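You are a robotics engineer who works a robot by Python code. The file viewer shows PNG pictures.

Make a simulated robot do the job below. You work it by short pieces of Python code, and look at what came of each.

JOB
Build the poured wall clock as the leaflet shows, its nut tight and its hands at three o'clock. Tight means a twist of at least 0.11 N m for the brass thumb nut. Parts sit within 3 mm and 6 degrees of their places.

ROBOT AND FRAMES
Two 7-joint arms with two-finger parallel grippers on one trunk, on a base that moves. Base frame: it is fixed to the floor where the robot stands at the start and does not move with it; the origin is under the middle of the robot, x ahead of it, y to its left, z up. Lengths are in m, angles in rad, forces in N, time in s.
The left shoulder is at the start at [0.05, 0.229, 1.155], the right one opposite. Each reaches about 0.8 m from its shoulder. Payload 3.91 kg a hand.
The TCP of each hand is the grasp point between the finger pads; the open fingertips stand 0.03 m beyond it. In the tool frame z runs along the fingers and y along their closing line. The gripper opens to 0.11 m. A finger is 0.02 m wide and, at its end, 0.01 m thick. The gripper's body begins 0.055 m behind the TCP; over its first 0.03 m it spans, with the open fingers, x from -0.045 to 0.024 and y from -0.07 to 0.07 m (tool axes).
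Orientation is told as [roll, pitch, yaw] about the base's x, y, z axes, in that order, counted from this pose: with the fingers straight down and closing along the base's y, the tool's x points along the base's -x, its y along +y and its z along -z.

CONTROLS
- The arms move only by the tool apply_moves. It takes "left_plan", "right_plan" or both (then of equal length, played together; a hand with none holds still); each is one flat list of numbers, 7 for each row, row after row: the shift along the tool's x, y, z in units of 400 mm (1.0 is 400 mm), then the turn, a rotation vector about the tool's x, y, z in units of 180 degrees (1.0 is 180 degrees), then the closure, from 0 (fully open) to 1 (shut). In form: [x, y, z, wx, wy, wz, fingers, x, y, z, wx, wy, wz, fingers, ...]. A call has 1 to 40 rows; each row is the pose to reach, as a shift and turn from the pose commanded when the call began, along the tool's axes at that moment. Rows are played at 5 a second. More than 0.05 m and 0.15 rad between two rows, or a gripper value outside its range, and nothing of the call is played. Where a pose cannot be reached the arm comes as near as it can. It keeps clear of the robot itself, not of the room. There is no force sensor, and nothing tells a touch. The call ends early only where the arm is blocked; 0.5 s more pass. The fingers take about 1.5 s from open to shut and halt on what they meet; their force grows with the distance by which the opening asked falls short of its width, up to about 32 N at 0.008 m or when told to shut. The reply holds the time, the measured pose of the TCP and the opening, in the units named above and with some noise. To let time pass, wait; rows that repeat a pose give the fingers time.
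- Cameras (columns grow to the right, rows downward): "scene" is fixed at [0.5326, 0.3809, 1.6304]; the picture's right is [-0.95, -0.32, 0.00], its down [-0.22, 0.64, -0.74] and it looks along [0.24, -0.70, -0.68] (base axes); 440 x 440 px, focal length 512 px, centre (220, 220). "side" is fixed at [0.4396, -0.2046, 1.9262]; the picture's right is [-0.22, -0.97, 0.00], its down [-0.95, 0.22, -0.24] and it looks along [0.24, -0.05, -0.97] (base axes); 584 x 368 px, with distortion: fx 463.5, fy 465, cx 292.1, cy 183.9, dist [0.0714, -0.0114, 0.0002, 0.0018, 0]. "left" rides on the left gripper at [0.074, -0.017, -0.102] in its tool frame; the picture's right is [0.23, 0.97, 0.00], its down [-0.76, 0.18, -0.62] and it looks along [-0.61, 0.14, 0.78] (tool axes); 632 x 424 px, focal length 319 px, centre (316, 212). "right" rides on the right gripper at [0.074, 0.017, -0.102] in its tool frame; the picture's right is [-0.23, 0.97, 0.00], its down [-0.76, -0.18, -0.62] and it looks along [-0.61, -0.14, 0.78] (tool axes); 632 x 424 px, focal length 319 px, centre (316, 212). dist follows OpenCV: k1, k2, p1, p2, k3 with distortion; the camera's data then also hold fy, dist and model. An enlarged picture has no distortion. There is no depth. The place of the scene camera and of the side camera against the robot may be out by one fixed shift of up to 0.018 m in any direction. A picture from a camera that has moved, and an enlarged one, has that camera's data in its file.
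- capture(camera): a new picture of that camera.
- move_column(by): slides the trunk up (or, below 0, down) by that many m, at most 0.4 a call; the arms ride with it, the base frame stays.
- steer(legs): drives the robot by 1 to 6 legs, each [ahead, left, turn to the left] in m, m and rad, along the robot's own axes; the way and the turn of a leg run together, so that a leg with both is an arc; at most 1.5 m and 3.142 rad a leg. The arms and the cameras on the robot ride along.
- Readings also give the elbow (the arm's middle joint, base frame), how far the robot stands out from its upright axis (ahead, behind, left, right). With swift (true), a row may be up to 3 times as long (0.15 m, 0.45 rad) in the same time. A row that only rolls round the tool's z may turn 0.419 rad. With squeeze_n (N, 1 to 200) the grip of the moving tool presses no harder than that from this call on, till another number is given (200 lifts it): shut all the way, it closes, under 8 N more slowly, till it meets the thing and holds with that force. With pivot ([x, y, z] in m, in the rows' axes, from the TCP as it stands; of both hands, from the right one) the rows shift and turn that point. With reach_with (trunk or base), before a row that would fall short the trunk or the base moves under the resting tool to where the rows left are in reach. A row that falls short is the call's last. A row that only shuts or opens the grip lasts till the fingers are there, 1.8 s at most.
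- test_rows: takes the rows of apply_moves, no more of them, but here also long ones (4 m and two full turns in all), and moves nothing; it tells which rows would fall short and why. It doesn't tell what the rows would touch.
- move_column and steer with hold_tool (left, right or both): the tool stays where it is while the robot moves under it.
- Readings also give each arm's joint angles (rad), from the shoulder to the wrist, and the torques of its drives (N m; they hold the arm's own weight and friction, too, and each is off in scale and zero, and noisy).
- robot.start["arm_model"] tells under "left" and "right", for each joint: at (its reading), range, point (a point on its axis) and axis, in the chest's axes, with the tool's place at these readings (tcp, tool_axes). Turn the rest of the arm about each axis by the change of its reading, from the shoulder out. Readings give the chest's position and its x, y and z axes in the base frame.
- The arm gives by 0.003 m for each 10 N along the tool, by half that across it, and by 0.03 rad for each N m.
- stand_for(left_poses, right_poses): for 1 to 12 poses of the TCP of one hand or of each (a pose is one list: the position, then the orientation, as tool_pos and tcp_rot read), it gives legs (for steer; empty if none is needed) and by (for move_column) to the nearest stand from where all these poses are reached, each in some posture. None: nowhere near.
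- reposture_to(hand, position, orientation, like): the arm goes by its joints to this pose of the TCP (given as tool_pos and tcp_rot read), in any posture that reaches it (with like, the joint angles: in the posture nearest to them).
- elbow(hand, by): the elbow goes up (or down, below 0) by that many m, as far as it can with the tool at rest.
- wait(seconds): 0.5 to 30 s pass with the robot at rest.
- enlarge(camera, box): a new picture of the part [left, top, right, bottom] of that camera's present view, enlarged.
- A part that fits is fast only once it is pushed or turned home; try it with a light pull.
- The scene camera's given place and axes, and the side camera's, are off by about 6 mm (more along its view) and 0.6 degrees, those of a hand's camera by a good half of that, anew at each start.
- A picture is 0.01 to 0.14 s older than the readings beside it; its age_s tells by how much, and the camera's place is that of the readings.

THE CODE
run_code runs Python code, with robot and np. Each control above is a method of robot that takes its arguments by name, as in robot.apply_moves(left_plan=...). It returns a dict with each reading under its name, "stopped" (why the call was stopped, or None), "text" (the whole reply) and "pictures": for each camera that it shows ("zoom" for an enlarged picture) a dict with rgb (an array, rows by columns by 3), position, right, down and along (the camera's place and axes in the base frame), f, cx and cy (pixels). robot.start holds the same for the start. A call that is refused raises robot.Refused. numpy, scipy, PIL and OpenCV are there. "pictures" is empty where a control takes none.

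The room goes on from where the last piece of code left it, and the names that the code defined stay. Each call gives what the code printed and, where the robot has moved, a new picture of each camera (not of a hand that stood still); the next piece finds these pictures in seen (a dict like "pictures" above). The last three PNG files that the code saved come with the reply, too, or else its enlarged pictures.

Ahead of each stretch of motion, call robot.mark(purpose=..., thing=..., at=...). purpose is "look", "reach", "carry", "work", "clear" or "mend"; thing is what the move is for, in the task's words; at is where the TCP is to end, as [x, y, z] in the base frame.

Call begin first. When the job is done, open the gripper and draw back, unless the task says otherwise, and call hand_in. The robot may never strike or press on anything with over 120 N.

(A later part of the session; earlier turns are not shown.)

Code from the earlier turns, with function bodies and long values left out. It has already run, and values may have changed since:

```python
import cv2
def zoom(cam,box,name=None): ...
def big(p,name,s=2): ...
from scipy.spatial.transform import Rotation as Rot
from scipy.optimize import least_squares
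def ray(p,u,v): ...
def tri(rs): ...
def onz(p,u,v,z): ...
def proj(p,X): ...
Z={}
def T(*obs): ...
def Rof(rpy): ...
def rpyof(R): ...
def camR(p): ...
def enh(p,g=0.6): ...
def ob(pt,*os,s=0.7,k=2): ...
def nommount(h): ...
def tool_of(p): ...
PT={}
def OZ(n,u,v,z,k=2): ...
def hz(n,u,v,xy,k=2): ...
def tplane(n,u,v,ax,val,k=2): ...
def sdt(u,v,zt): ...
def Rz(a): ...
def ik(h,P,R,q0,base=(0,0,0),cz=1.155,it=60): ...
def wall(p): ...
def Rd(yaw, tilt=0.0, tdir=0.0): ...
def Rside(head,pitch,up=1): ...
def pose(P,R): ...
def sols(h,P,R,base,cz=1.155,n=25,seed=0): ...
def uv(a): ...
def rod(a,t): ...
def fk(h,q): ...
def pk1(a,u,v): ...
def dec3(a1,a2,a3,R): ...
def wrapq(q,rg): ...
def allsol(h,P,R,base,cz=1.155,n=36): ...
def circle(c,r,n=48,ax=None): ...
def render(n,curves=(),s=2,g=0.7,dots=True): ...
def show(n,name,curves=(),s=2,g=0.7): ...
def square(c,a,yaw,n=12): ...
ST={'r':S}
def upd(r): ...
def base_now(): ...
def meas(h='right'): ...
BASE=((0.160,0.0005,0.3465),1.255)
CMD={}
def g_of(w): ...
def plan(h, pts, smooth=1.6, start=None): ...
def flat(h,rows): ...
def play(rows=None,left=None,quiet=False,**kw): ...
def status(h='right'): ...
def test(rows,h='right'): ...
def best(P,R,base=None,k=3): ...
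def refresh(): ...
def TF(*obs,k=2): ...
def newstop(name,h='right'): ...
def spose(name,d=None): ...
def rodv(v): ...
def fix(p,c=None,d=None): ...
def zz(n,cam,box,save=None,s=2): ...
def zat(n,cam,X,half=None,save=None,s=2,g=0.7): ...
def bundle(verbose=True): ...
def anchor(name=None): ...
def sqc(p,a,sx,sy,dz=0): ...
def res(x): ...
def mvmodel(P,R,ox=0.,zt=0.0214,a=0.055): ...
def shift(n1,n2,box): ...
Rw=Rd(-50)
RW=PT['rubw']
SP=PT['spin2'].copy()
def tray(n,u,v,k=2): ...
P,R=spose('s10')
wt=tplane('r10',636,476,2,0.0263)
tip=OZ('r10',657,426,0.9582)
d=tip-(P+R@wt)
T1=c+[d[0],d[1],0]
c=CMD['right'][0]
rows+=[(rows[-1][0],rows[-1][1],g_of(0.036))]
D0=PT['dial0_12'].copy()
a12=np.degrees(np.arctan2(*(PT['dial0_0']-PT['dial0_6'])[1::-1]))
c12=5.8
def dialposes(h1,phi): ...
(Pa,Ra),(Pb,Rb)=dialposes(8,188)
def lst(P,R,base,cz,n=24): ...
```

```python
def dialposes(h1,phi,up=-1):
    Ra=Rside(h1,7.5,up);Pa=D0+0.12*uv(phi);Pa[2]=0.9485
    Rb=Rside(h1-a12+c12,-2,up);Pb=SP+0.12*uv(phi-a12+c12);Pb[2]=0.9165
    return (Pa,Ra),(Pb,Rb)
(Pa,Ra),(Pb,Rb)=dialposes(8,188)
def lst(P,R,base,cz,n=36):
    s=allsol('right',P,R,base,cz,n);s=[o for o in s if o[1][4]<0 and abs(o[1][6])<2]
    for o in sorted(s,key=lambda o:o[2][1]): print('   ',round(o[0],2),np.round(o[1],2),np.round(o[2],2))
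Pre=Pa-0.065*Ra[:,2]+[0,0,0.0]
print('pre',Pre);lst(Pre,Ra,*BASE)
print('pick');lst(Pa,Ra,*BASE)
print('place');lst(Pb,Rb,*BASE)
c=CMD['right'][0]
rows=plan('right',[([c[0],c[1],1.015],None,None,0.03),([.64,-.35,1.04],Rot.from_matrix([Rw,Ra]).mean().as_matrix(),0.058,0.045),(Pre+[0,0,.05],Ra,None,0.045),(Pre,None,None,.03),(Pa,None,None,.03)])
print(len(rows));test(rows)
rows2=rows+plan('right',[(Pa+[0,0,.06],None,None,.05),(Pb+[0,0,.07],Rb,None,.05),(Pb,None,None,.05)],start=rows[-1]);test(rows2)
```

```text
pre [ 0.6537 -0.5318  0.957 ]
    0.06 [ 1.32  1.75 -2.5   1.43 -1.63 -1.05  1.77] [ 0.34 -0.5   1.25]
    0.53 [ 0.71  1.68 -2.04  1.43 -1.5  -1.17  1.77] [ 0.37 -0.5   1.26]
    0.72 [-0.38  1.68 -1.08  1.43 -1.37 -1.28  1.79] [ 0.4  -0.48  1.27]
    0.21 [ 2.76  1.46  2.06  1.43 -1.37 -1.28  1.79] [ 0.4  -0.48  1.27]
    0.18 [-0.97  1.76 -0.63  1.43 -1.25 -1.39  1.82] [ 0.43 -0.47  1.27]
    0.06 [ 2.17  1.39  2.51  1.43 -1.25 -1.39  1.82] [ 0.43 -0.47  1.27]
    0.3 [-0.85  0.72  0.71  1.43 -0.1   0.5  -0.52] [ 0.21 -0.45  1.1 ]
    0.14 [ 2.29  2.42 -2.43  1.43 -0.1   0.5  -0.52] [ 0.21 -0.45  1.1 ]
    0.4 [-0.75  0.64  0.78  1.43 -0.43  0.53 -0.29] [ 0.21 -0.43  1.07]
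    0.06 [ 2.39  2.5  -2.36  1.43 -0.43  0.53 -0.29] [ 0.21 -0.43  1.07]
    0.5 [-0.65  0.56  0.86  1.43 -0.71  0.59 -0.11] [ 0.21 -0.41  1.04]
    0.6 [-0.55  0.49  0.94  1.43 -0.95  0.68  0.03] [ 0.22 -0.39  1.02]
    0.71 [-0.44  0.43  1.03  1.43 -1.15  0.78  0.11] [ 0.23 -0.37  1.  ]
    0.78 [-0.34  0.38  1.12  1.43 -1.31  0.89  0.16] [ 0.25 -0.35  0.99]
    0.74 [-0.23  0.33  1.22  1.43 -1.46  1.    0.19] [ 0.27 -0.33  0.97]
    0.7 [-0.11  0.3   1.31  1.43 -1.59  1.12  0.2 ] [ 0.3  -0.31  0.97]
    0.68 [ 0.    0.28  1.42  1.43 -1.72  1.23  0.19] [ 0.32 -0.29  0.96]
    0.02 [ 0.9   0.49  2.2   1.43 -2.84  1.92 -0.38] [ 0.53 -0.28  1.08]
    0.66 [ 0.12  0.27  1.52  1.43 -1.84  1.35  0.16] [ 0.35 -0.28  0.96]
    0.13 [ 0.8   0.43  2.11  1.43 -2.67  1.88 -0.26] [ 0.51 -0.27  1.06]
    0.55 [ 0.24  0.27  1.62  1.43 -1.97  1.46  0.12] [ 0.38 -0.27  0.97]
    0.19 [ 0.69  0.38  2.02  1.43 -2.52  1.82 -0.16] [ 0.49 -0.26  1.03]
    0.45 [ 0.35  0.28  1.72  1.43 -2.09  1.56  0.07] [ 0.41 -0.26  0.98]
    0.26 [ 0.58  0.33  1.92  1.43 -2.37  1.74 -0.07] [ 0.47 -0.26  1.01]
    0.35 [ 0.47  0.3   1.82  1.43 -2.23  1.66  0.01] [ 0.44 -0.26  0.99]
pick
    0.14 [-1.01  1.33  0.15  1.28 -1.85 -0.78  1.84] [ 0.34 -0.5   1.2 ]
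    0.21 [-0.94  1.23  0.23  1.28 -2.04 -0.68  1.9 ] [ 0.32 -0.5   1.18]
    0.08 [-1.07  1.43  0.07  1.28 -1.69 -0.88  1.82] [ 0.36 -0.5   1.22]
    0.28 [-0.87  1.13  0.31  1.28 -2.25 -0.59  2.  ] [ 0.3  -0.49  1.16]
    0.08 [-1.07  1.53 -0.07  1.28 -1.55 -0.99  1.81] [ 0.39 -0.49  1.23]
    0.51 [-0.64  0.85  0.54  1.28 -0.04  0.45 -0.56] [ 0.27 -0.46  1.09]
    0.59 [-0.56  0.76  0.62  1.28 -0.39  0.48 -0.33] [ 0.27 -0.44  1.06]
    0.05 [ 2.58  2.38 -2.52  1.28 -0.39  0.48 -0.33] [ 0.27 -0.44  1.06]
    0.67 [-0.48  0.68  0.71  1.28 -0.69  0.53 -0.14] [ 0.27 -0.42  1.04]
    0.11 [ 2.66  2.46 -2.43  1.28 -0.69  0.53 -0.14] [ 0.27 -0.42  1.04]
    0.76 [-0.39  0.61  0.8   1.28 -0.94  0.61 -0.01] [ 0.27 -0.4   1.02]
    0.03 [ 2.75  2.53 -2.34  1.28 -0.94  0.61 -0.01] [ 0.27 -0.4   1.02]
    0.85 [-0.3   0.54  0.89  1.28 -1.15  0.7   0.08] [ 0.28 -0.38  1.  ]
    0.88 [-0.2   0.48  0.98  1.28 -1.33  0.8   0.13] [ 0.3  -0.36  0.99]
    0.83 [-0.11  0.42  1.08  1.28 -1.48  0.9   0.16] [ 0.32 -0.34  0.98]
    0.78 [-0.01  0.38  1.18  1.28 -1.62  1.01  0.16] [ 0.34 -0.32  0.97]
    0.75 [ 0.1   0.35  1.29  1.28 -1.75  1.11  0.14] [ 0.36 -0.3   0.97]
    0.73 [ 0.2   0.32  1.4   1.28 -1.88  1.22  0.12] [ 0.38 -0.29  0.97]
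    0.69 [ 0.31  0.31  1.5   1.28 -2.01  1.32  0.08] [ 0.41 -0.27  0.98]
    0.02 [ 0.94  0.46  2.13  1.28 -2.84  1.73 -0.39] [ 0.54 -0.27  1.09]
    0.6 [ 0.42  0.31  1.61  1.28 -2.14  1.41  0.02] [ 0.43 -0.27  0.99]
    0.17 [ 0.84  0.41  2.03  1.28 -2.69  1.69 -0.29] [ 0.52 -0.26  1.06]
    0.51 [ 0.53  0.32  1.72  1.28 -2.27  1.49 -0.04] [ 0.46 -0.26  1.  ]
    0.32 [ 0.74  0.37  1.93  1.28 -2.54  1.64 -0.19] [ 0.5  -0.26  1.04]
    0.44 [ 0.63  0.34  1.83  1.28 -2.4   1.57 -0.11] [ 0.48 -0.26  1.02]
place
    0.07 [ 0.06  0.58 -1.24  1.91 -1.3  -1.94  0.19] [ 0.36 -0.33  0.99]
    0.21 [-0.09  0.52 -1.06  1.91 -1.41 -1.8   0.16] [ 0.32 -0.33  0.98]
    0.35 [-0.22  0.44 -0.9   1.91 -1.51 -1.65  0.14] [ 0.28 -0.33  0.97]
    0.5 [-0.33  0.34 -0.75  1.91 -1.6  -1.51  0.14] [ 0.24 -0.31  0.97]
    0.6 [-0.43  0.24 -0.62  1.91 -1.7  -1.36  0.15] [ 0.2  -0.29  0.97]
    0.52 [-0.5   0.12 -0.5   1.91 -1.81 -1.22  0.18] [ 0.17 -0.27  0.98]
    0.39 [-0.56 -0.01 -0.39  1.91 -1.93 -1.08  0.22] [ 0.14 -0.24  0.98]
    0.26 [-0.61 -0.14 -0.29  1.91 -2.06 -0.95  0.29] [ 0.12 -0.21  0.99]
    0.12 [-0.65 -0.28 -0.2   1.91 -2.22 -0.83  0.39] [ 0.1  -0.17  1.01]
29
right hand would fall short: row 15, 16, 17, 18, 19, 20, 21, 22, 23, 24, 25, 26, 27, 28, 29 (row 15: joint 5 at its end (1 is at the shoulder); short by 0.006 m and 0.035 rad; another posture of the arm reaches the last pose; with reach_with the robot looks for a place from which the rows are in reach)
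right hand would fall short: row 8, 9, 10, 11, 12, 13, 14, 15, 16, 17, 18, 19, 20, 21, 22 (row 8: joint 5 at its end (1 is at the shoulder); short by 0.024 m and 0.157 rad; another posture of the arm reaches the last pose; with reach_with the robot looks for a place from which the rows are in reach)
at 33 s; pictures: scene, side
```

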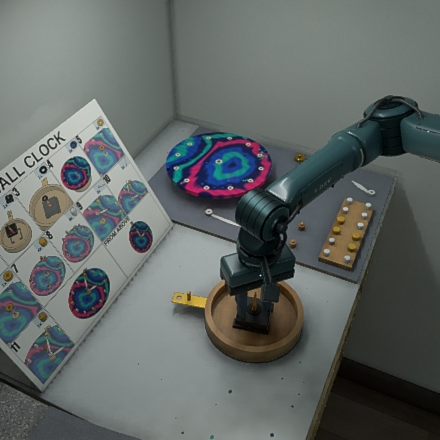

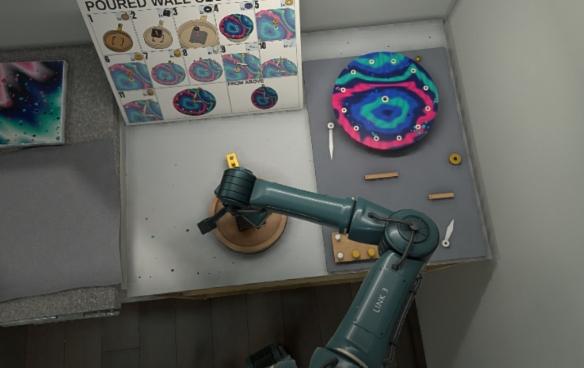

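```python
def wfk(q,b=None):
    b=b or BASE;p,Rr,pts,_=fk('right',q);B=Rz(b[0][2]);c=np.array([b[0][0],b[0][1],b[1]]);return B@p+c,B@Rr,pts@B.T+c
HP=np.array([[sx,sy,sz] for sx in(-.01,.01) for sy in(-.045,.045) for sz in(.03,)]+[[sx,sy,sz] for sx in(-.024,.024) for sy in(-.054,.054) for sz in(-.055,-.12)]+[[.095,.017+sy,sz] for sy in(-.02,.02) for sz in(-.085,-.125)]+[[-.046,sy,-.055] for sy in(-.025,.025)])
def trace(qa,qb,n=11):
    for s in np.linspace(0,1,n):
        P,R,pts=wfk(qa+(qb-qa)*s);H=P+HP@R.T
        print(round(s,2),np.round(P,3),'z',np.round(R[:,2],2),'y',np.round(R[:,1],2),'low',round(H[:,2].min(),3),'wall hand/wrist/elbow',round(min(map(wall,H)),3),round(wall(pts[5]),3),round(wall(pts[3]),3),'wrist',np.round(pts[5],2),'elb',np.round(pts[3],2))
qa=ik('right',[.645,-.2,1.04],Rw,ST['r']['right_joint angles'],*BASE)[0]
Pre1=Pa-0.085*Ra[:,2]+[0,0,0.035]
qb=ik('right',Pre1,Ra,[-0.45,0.45,1.0,1.45,-1.1,0.75,0.1],*BASE)[0];print(qa,qb);trace(qa,qb)
```

```text
[ 0.9804  1.2915 -0.9791  2.0091 -1.7023  1.6534 -1.2572] [-0.5795  0.4443  1.0686  1.5584 -1.1026  0.7349  0.2109]
0.0 [ 0.645 -0.2    1.04 ] z [ 0.  0. -1.] y [0.77 0.64 0.  ] low 1.01 wall hand/wrist/elbow 0.426 0.482 0.219 wrist [ 0.64 -0.2   1.23] elb [ 0.47 -0.44  1.21]
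0.1 [ 0.655 -0.155  1.043] z [-0.01  0.21 -0.98] y [0.86 0.5  0.1 ] low 1.007 wall hand/wrist/elbow 0.452 0.488 0.232 wrist [ 0.66 -0.2   1.23] elb [ 0.48 -0.43  1.18]
0.2 [ 0.664 -0.119  1.05 ] z [-0.01  0.43 -0.9 ] y [0.94 0.3  0.13] low 1.013 wall hand/wrist/elbow 0.472 0.484 0.242 wrist [ 0.67 -0.2   1.22] elb [ 0.47 -0.42  1.15]
0.3 [ 0.677 -0.097  1.06 ] z [ 0.01  0.62 -0.78] y [1.   0.07 0.07] low 1.027 wall hand/wrist/elbow 0.485 0.47 0.249 wrist [ 0.68 -0.22  1.21] elb [ 0.47 -0.41  1.12]
0.4 [ 0.694 -0.095  1.069] z [ 0.07  0.78 -0.62] y [ 0.98 -0.16 -0.09] low 1.039 wall hand/wrist/elbow 0.481 0.443 0.254 wrist [ 0.68 -0.24  1.19] elb [ 0.45 -0.41  1.09]
0.5 [ 0.714 -0.115  1.074] z [ 0.18  0.87 -0.46] y [ 0.89 -0.35 -0.31] low 1.038 wall hand/wrist/elbow 0.445 0.405 0.256 wrist [ 0.68 -0.28  1.16] elb [ 0.42 -0.4   1.06]
0.6 [ 0.733 -0.16   1.069] z [ 0.35  0.89 -0.3 ] y [ 0.7  -0.46 -0.55] low 1.028 wall hand/wrist/elbow 0.399 0.357 0.255 wrist [ 0.67 -0.33  1.13] elb [ 0.39 -0.4   1.04]
0.7 [ 0.743 -0.229  1.055] z [ 0.54  0.82 -0.18] y [ 0.45 -0.47 -0.76] low 1.009 wall hand/wrist/elbow 0.317 0.298 0.253 wrist [ 0.64 -0.38  1.09] elb [ 0.35 -0.39  1.02]
0.8 [ 0.735 -0.318  1.032] z [ 0.74  0.66 -0.12] y [ 0.19 -0.38 -0.9 ] low 0.98 wall hand/wrist/elbow 0.215 0.233 0.25 wrist [ 0.6  -0.44  1.06] elb [ 0.3  -0.39  1.01]
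0.9 [ 0.701 -0.423  1.009] z [ 0.9   0.43 -0.11] y [-0.02 -0.22 -0.98] low 0.958 wall hand/wrist/elbow 0.115 0.166 0.247 wrist [ 0.53 -0.5   1.03] elb [ 0.25 -0.39  1.01]
1.0 [ 0.634 -0.535  0.995] z [ 0.98  0.14 -0.13] y [-0.13 -0.02 -0.99] low 0.946 wall hand/wrist/elbow 0.024 0.1 0.244 wrist [ 0.45 -0.56  1.02] elb [ 0.2  -0.39  1.02]
at 33 s; pictures: none, as the robot has not moved
```

```python
(Pa,Ra),(Pb,Rb)=dialposes(3,183)
Pre1=Pa-0.075*Ra[:,2]+[0,0,0.025]
qb=ik('right',Pre1,Ra,[-0.4,0.4,1.1,1.55,-1.2,0.8,0.15],*BASE)[0];print(Pre1,qb,wfk(qb)[2][3])
c=CMD['right'][0]
robot.mark(purpose='clear',thing='rubber washer',at=[.645,-.2,1.03])
play(plan('right',[([c[0],c[1],1.01],None,None,0.03),([.645,-.2,1.03],None,0.058,0.04)]))
trace(np.array(ST['r']['right_joint angles']),qb,6)
robot.mark(purpose='reach',thing='poured dial',at=list(map(float,Pa)))
r=upd(robot.reposture_to(hand='right',position=list(map(float,Pre1)),orientation=list(map(float,rpyof(Ra))),like=list(map(float,qb))))
CMD['right']=[Pre1.copy(),Ra.copy(),CMD['right'][2]];status()
newstop('s13');zz('r13','right',[0,0,632,424],'a.png')
```

```text
[ 0.6423 -0.5163  0.9833] [-0.4933  0.3457  1.0521  1.6459 -1.3088  0.656   0.3197] [ 0.207  -0.3551  0.9985]
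t 34.2 P [ 0.6465 -0.1994  1.0321] err mm [1.5 0.6 2.1] rot err [0.003 0.003 0.002] w 0.0582 
  q [0.962, 1.285, -0.981, 2.0, -1.716, 1.637, -1.264] elbow [ 0.4736 -0.4403  1.2045] wall 0.223 cz 1.2532 
  tq [7.79, 5.17, 4.71, 1.19, 0.12, 0.06, 0.1]
0.0 [ 0.646 -0.199  1.032] z [-0.  0. -1.] y [0.76 0.64 0.  ] low 1.002 wall hand/wrist/elbow 0.427 0.482 0.22 wrist [ 0.65 -0.2   1.22] elb [ 0.47 -0.44  1.2 ]
0.2 [ 0.67  -0.108  1.049] z [ 0.03  0.44 -0.9 ] y [0.94 0.29 0.18] low 1.01 wall hand/wrist/elbow 0.482 0.493 0.247 wrist [ 0.66 -0.19  1.22] elb [ 0.48 -0.42  1.15]
0.4 [ 0.702 -0.079  1.076] z [ 0.14  0.78 -0.61] y [ 0.98 -0.19 -0.03] low 1.049 wall hand/wrist/elbow 0.495 0.458 0.265 wrist [ 0.68 -0.23  1.19] elb [ 0.45 -0.4   1.08]
0.6 [ 0.744 -0.142  1.081] z [ 0.42  0.87 -0.28] y [ 0.7  -0.5  -0.51] low 1.042 wall hand/wrist/elbow 0.418 0.378 0.273 wrist [ 0.66 -0.31  1.13] elb [ 0.39 -0.38  1.03]
0.8 [ 0.748 -0.301  1.039] z [ 0.79  0.6  -0.1 ] y [ 0.19 -0.4  -0.9 ] low 0.986 wall hand/wrist/elbow 0.235 0.262 0.274 wrist [ 0.6  -0.42  1.06] elb [ 0.31 -0.37  1.  ]
1.0 [ 0.642 -0.516  0.983] z [ 0.99  0.05 -0.13] y [-0.13 -0.01 -0.99] low 0.935 wall hand/wrist/elbow 0.052 0.135 0.275 wrist [ 0.45 -0.53  1.01] elb [ 0.21 -0.36  1.  ]
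t 38.0 P [ 0.6415 -0.5174  0.9835] err mm [-0.8 -1.1  0.2] rot err [ 0.005  0.003 -0.002] w 0.0582 
  q [-0.515, 0.358, 1.035, 1.649, -1.285, 0.63, 0.319] elbow [ 0.2009 -0.3586  1.004 ] wall 0.271 cz 1.2554 
  tq [-2.62, 9.34, 3.29, 5.71, 0.62, -0.35, 0.08]
at 38 s; pictures: scene, right, side, a.png
```

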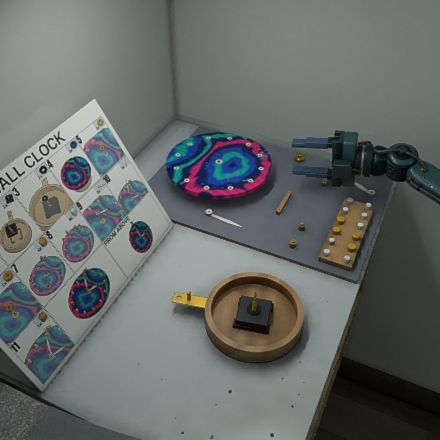

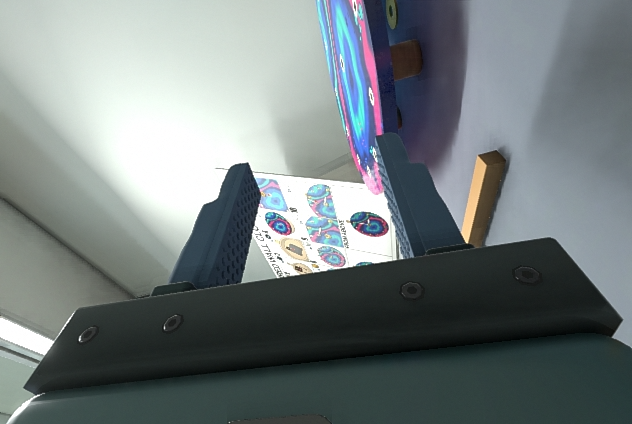

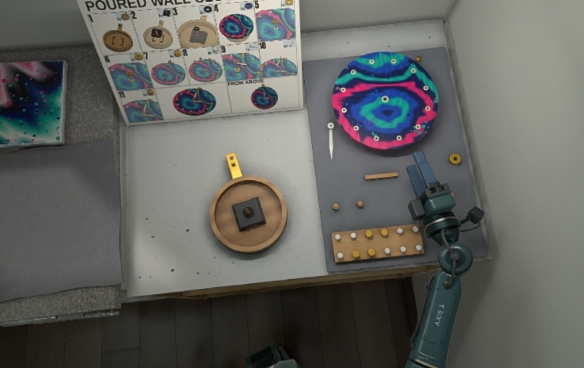

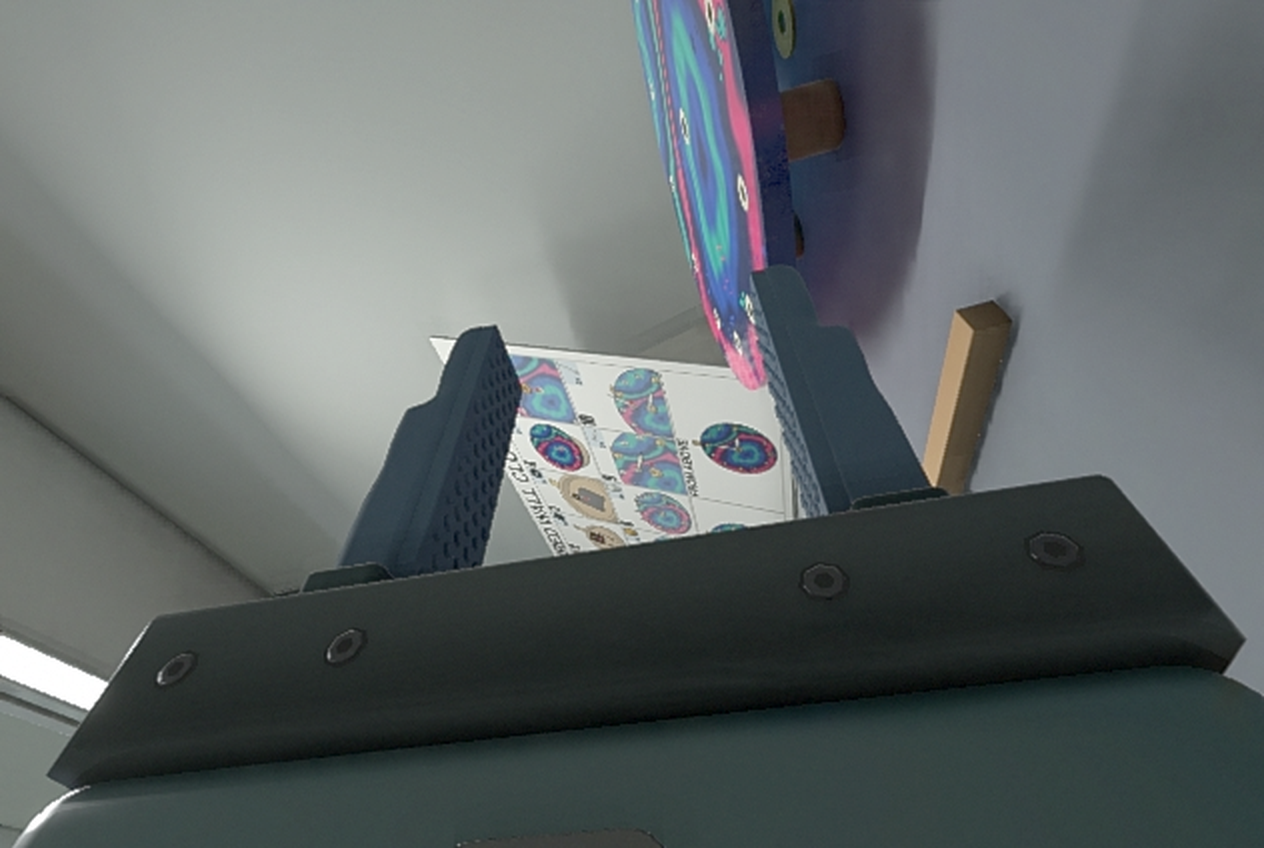

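```python
zz('r13b','right',[300,0,510,140]);show('r13b','a.png',[circle(D0,.12,120),circle(D0-[0,0,.009],.12,120)],g=.45)
zat('sc13','scene',[.60,-.52,.96],half=70,save='b.png');zat('sd13','side',[.62,-.54,.96],half=90,save='c.png')
print('washer',OZ('r13',783,28,.8905),'post',OZ('r13',843,114,.889),'post2',OZ('r13',803,237,.889))
```

```text
washer [ 0.8221 -0.536   0.8905] post [ 0.7666 -0.5176  0.889 ] post2 [ 0.8153 -0.4499  0.889 ]
at 38 s; pictures: a.png, b.png, c.png
```

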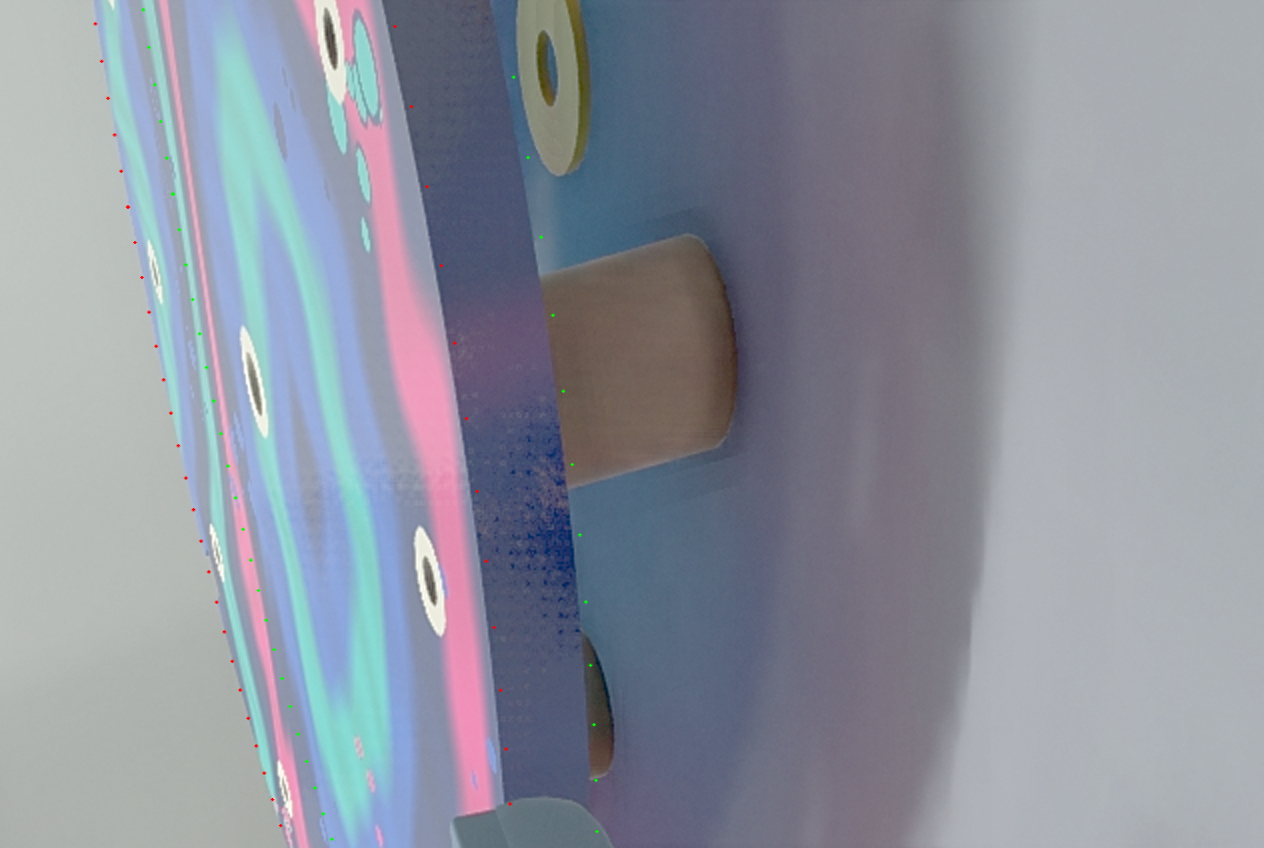

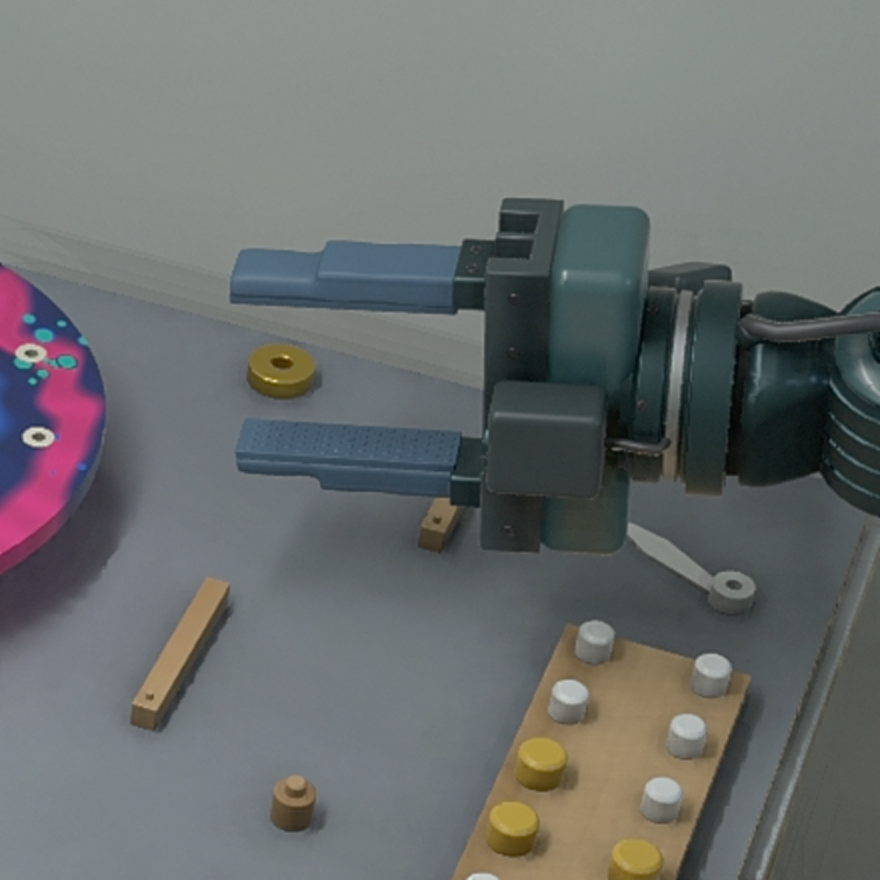

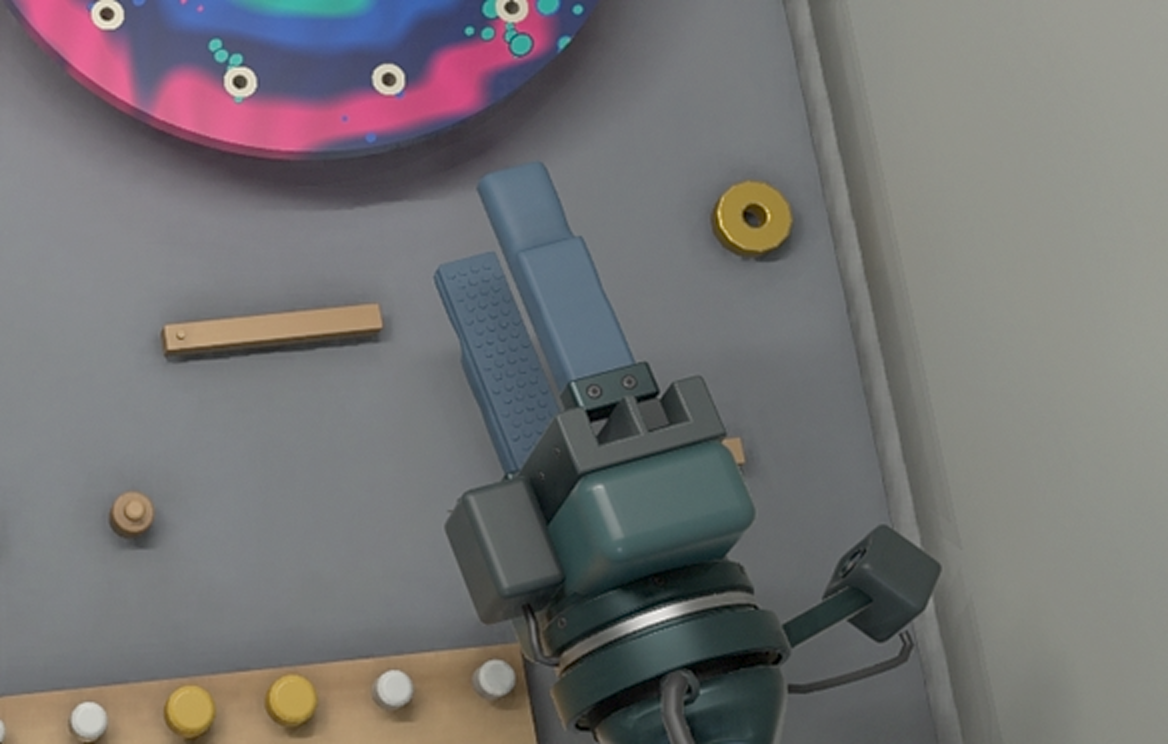

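```python
Ra=Rside(3,6.0,-1);Pa=D0+0.1195*uv(183);Pa[2]=0.9487
rows=plan('right',[(Pa-0.05*Ra[:,2],Ra,None,0.02),(Pa,None,None,0.015)])
test(rows);play(rows)
newstop('s14');zz('r14','right',[150,0,550,270],'a.png');zat('sc14','scene',Pa,half=50,save='b.png')
```

```text
every row is in reach
t 39.7 P [ 0.7174 -0.5105  0.9493] err mm [0.4 1.9 0.6] rot err [ 0.001  0.004 -0.003] w 0.0582 
  q [-0.271, 0.442, 0.908, 1.389, -1.278, 0.606, 0.157] elbow [ 0.2778 -0.3566  0.9904] wall 0.282 cz 1.2554 
  tq [0.42, 10.79, 2.13, 6.03, 0.57, -0.28, 0.08]
at 40 s; pictures: scene, right, side, a.png, b.png
```

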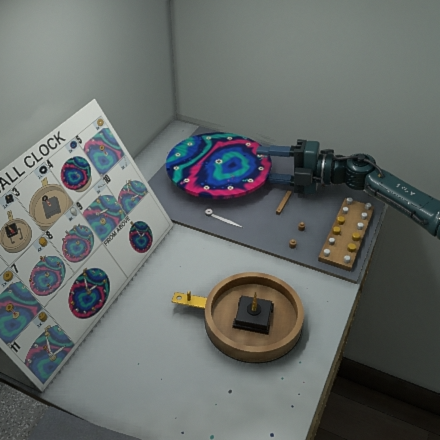

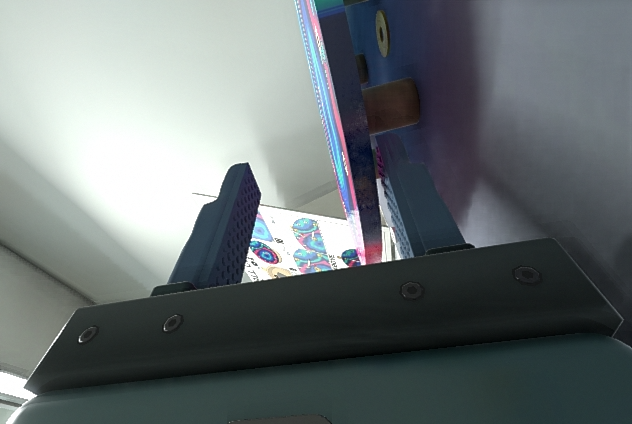

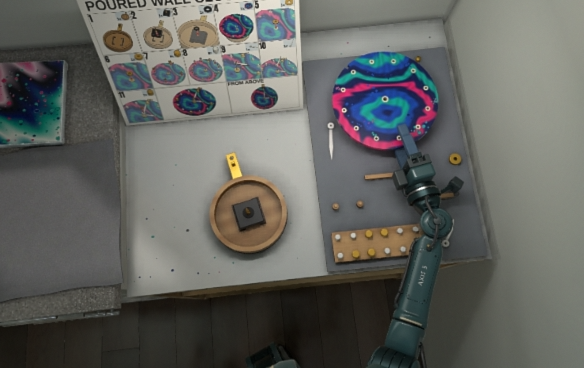

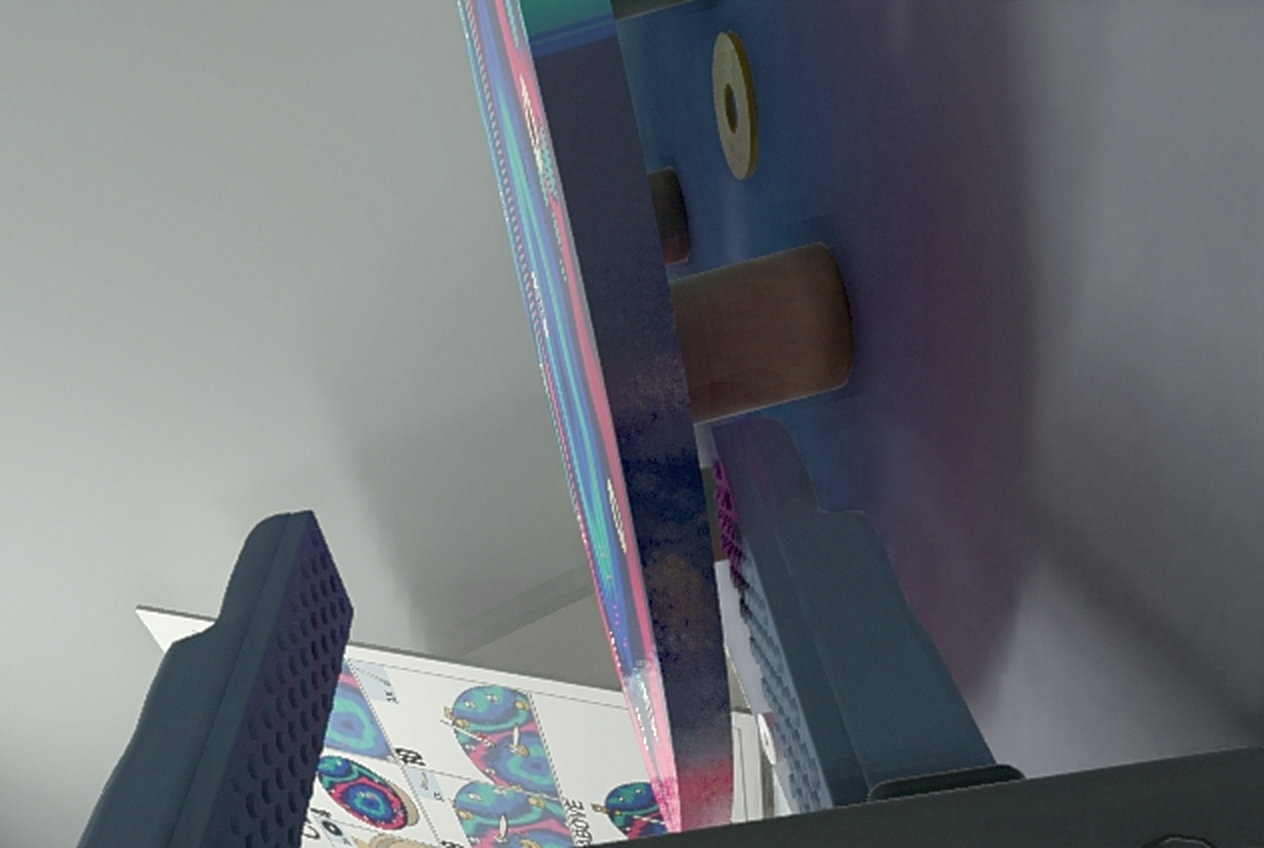

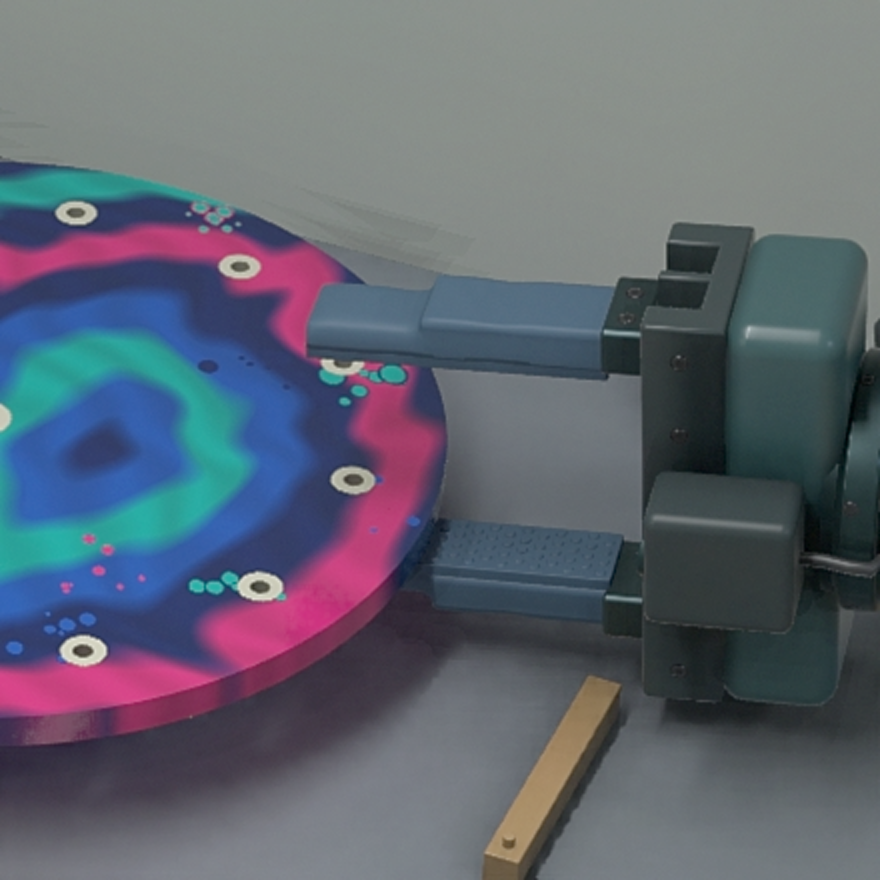

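```python
c=CMD['right']
rows=[(c[0],c[1],g) for g in np.linspace(c[2],1,8)[1:]]+[(c[0],c[1],1.0)]
play(rows,squeeze_n=200)
zat('sd14','side',D0,half=70,save='c.png')
if 0.004<ST['r']['right_grip_width']<0.013:
    robot.mark(purpose='carry',thing='poured dial',at=list(map(float,Pb)))
    Pl=Pa+[-.01,0,0];Pl[2]=0.99
    play(plan('right',[(Pl,Rside(3,0,-1),None,0.012)]))
newstop('s15');zat('sc15','scene',D0+[-.03,0,.05],half=75,save='a.png');zat('sd15','side',D0+[-.03,0,.05],half=105,save='b.png')
```

```text
t 47.5 P [ 0.718 -0.511  0.949] err mm [1.  1.4 0.3] rot err [ 0.002  0.002 -0.001] w 0.0089 
  q [-0.269, 0.442, 0.908, 1.386, -1.274, 0.607, 0.154] elbow [ 0.2778 -0.3566  0.9904] wall 0.282 cz 1.2553 
  tq [1.16, 11.14, 2.5, 6.46, 0.82, -0.23, 0.02]
t 49.2 P [ 0.7079 -0.5105  0.9899] err mm [ 0.9  1.9 -0.1] rot err [-0.002 -0.002 -0.003] w 0.0088 
  q [-0.276, 0.41, 0.972, 1.475, -1.215, 0.628, 0.127] elbow [ 0.273  -0.351   0.9856] wall 0.287 cz 1.2553 
  tq [1.79, 11.27, 2.82, 6.99, 1.09, -0.31, 0.02]
at 49 s; pictures: scene, right, side, c.png, a.png, b.png
```

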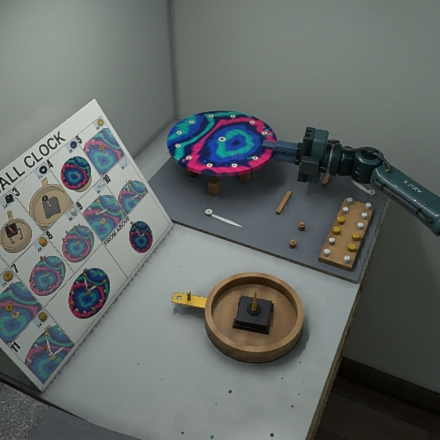

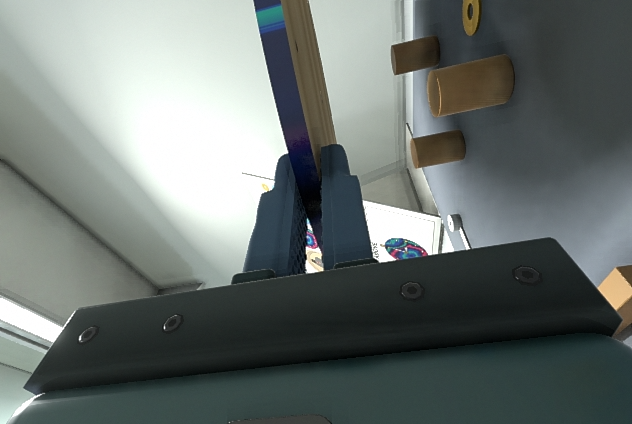

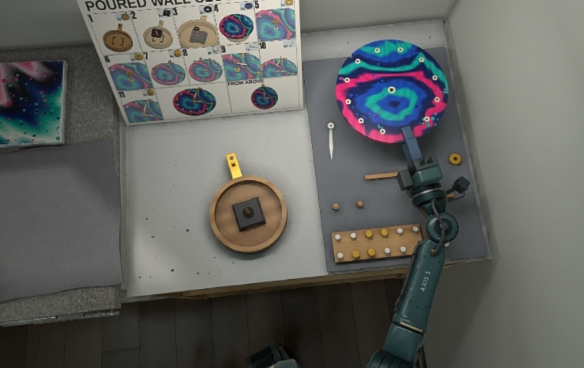

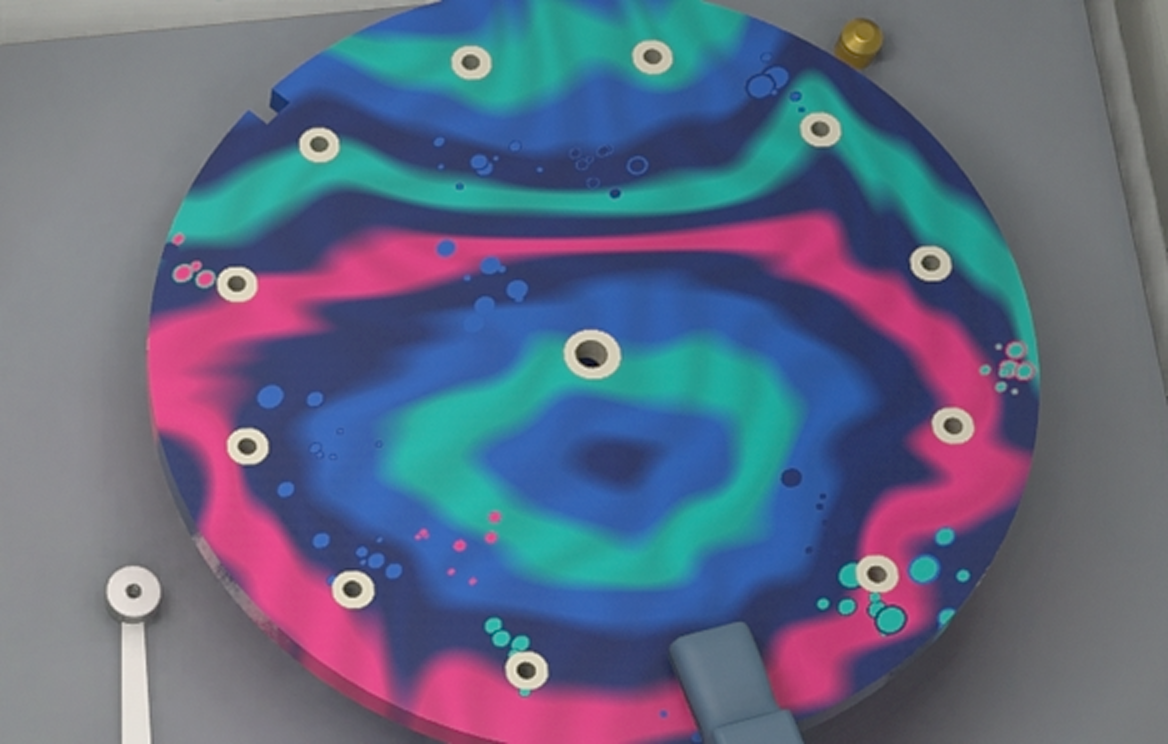

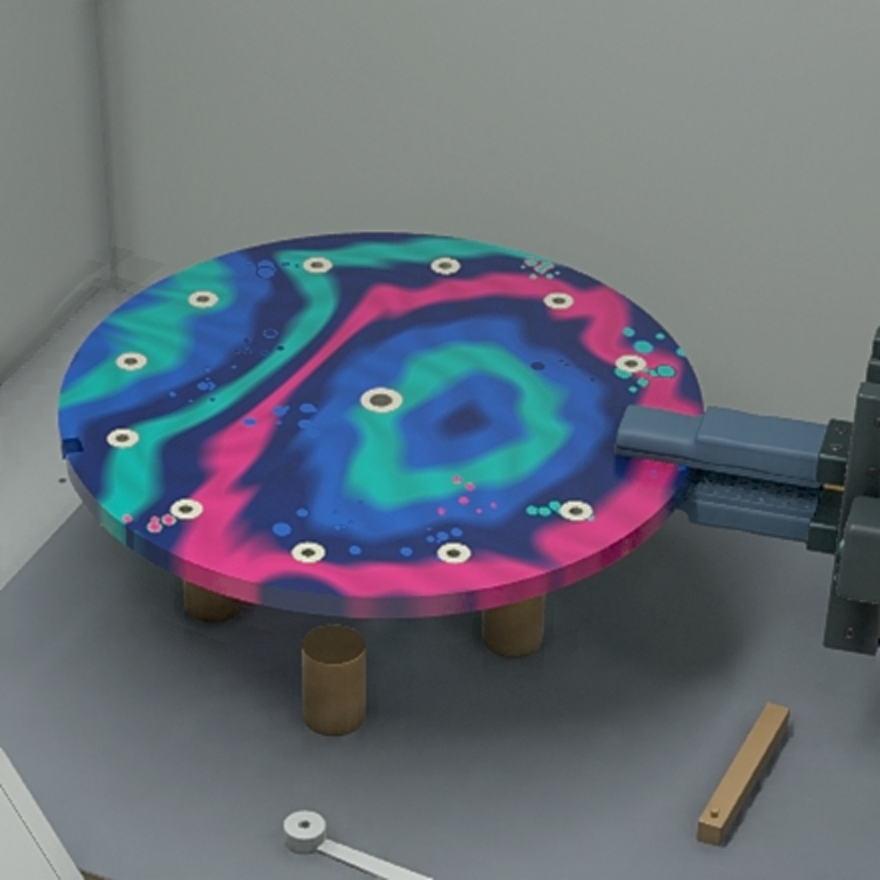

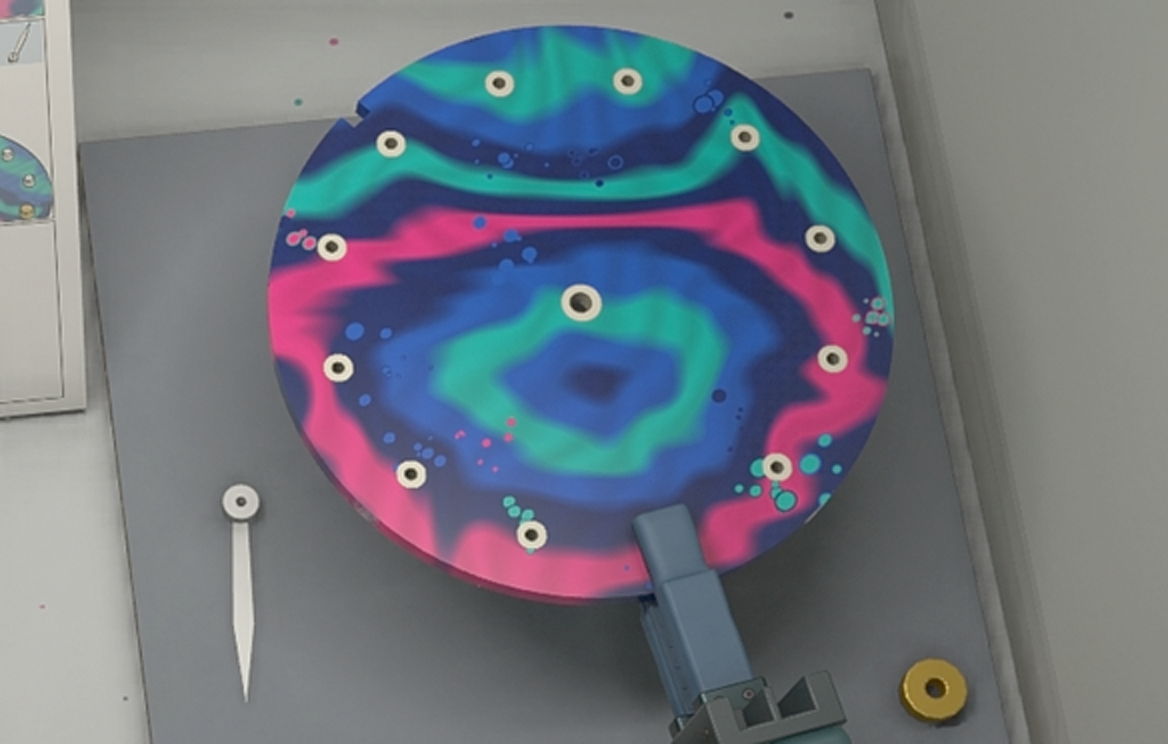

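```python
def rings(n,amin=25):
    a=Z[n]['rgb'].astype(np.float32);mn=a.min(2);mx=a.max(2)
    cream=(mn>0.55*mx)&(a[...,0]>a[...,2]+3)&(mx>70)
    cream=cv2.morphologyEx(cream.astype(np.uint8),cv2.MORPH_OPEN,np.ones((2,2),np.uint8))
    cs,hi=cv2.findContours(cream,cv2.RETR_CCOMP,cv2.CHAIN_APPROX_NONE);out=[]
    for i,c in enumerate(cs):
        if hi[0][i][3]>=0 or len(c)<12: continue
        A=cv2.contourArea(c)
        if A<amin or A>60000: continue
        (x,y),(w_,h_),an=cv2.fitEllipse(c)
        if abs(np.pi*w_*h_/4/A-1)>0.12: continue
        # refine on the brightness of the dimmest channel
        m=np.zeros(mn.shape,np.uint8);cv2.ellipse(m,((x,y),(w_+5,h_+5),an),1,-1);mi=np.zeros_like(m);cv2.ellipse(mi,((x,y),(w_*.72,h_*.72),an),1,-1)
        lv=np.median(mn[(cream>0)&(m>0)]);wg=np.clip((mn/lv-0.45)/0.4,0,1)*m;wg[mi>0]=1
        yy,xx=np.mgrid[:m.shape[0],:m.shape[1]];out.append(((xx*wg).sum()/wg.sum()+.5,(yy*wg).sum()/wg.sum()+.5,max(w_,h_)))
    return np.array(out)
RR=np.mean([np.linalg.norm(PT[f'dial0_{i}']-PT['dial0_12']) for i in range(12)]);print(RR)
DM=np.array([RR*uv(-30*i) for i in range(12)]+[[0,0,0]])
def dialfit(pics,c0,R0_,tol=14,verbose=True):
    det={n:rings(n) for n in pics};x=np.r_[c0,np.zeros(3)]
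    for it,tl in enumerate((tol,5,2.5)):
        M=[]
        for n in pics:
            p=proj(fix(Z[n]),x[:3]+DM@(rodv(x[3:])@R0_).T)
            for i in range(13):
                if len(det[n])==0: continue
                d=np.linalg.norm(det[n][:,:2]-p[i],axis=1);j=d.argmin()
                if d[j]<tl: M.append((n,i,det[n][j,:2]))
        F={n:fix(Z[n]) for n in pics}
        f=lambda x:np.concatenate([proj(F[n],x[:3]+rodv(x[3:])@R0_@DM[i])-u for n,i,u in M])
        r=least_squares(f,x,x_scale=.001,loss='soft_l1');x=r.x
    R=rodv(x[3:])@R0_
    if verbose: print('dial',x[:3],'normal',R[:,2],'yaw',round(np.degrees(np.arctan2(R[1,0],R[0,0])),2),'n',{n:sum(m[0]==n for m in M) for n in pics},'rms',round(float(np.sqrt((r.fun**2).mean())),2))
    return x[:3],R
dialfit(['sd_dial','sc_dial'],D0,Rz(np.radians(a12)))
Dc,DR=dialfit(['sd15','sc15'],np.array([.8265,-.505,.993]),Rz(np.radians(a12)))
P,R=CMD['right'][:2];DT=(R.T@(Dc-P),R.T@DR);print(DT)
def tool_for_dial(c,yaw):
    Rt=Rz(np.radians(yaw))@DT[1].T;return np.array(c)-Rt@DT[0],Rt
Ph,Rh=tool_for_dial([SP[0],SP[1],0.974],c12);print(Ph,Rh[:,2])
rows=plan('right',[([.62,-.42,.99],Rside(-2,0,-1),None,.035),([Ph[0],Ph[1],.99],Rh,None,.035),(Ph,None,None,.012)]);print(len(rows));test(rows)
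```

```text
0.09773836444455936
dial [ 0.8362 -0.5061  0.9321] normal [-0.0013 -0.0004  1.    ] yaw 33.7 n {'sd_dial': 13, 'sc_dial': 13} rms 0.14
dial [ 0.8292 -0.5066  0.9933] normal [-0.0016  0.0008  1.    ] yaw 33.8 n {'sd15': 12, 'sc15': 12} rms 0.17
(array([ 0.0006, -0.0033,  0.1223]), array([[-0.5121, -0.8589, -0.0009],
       [-0.0009,  0.0016, -1.    ],
       [ 0.8589, -0.5121, -0.0016]]))
[ 0.5374 -0.0964  0.9709] [ 0.9063 -0.4227 -0.0016]
17
right hand would fall short: row 12 (row 12: the arm would meet the robot's body; short by 0.034 m and 0.035 rad; another posture of the arm reaches the last pose; with reach_with the robot looks for a place from which the rows are in reach)
at 49 s; pictures: scene, side
```

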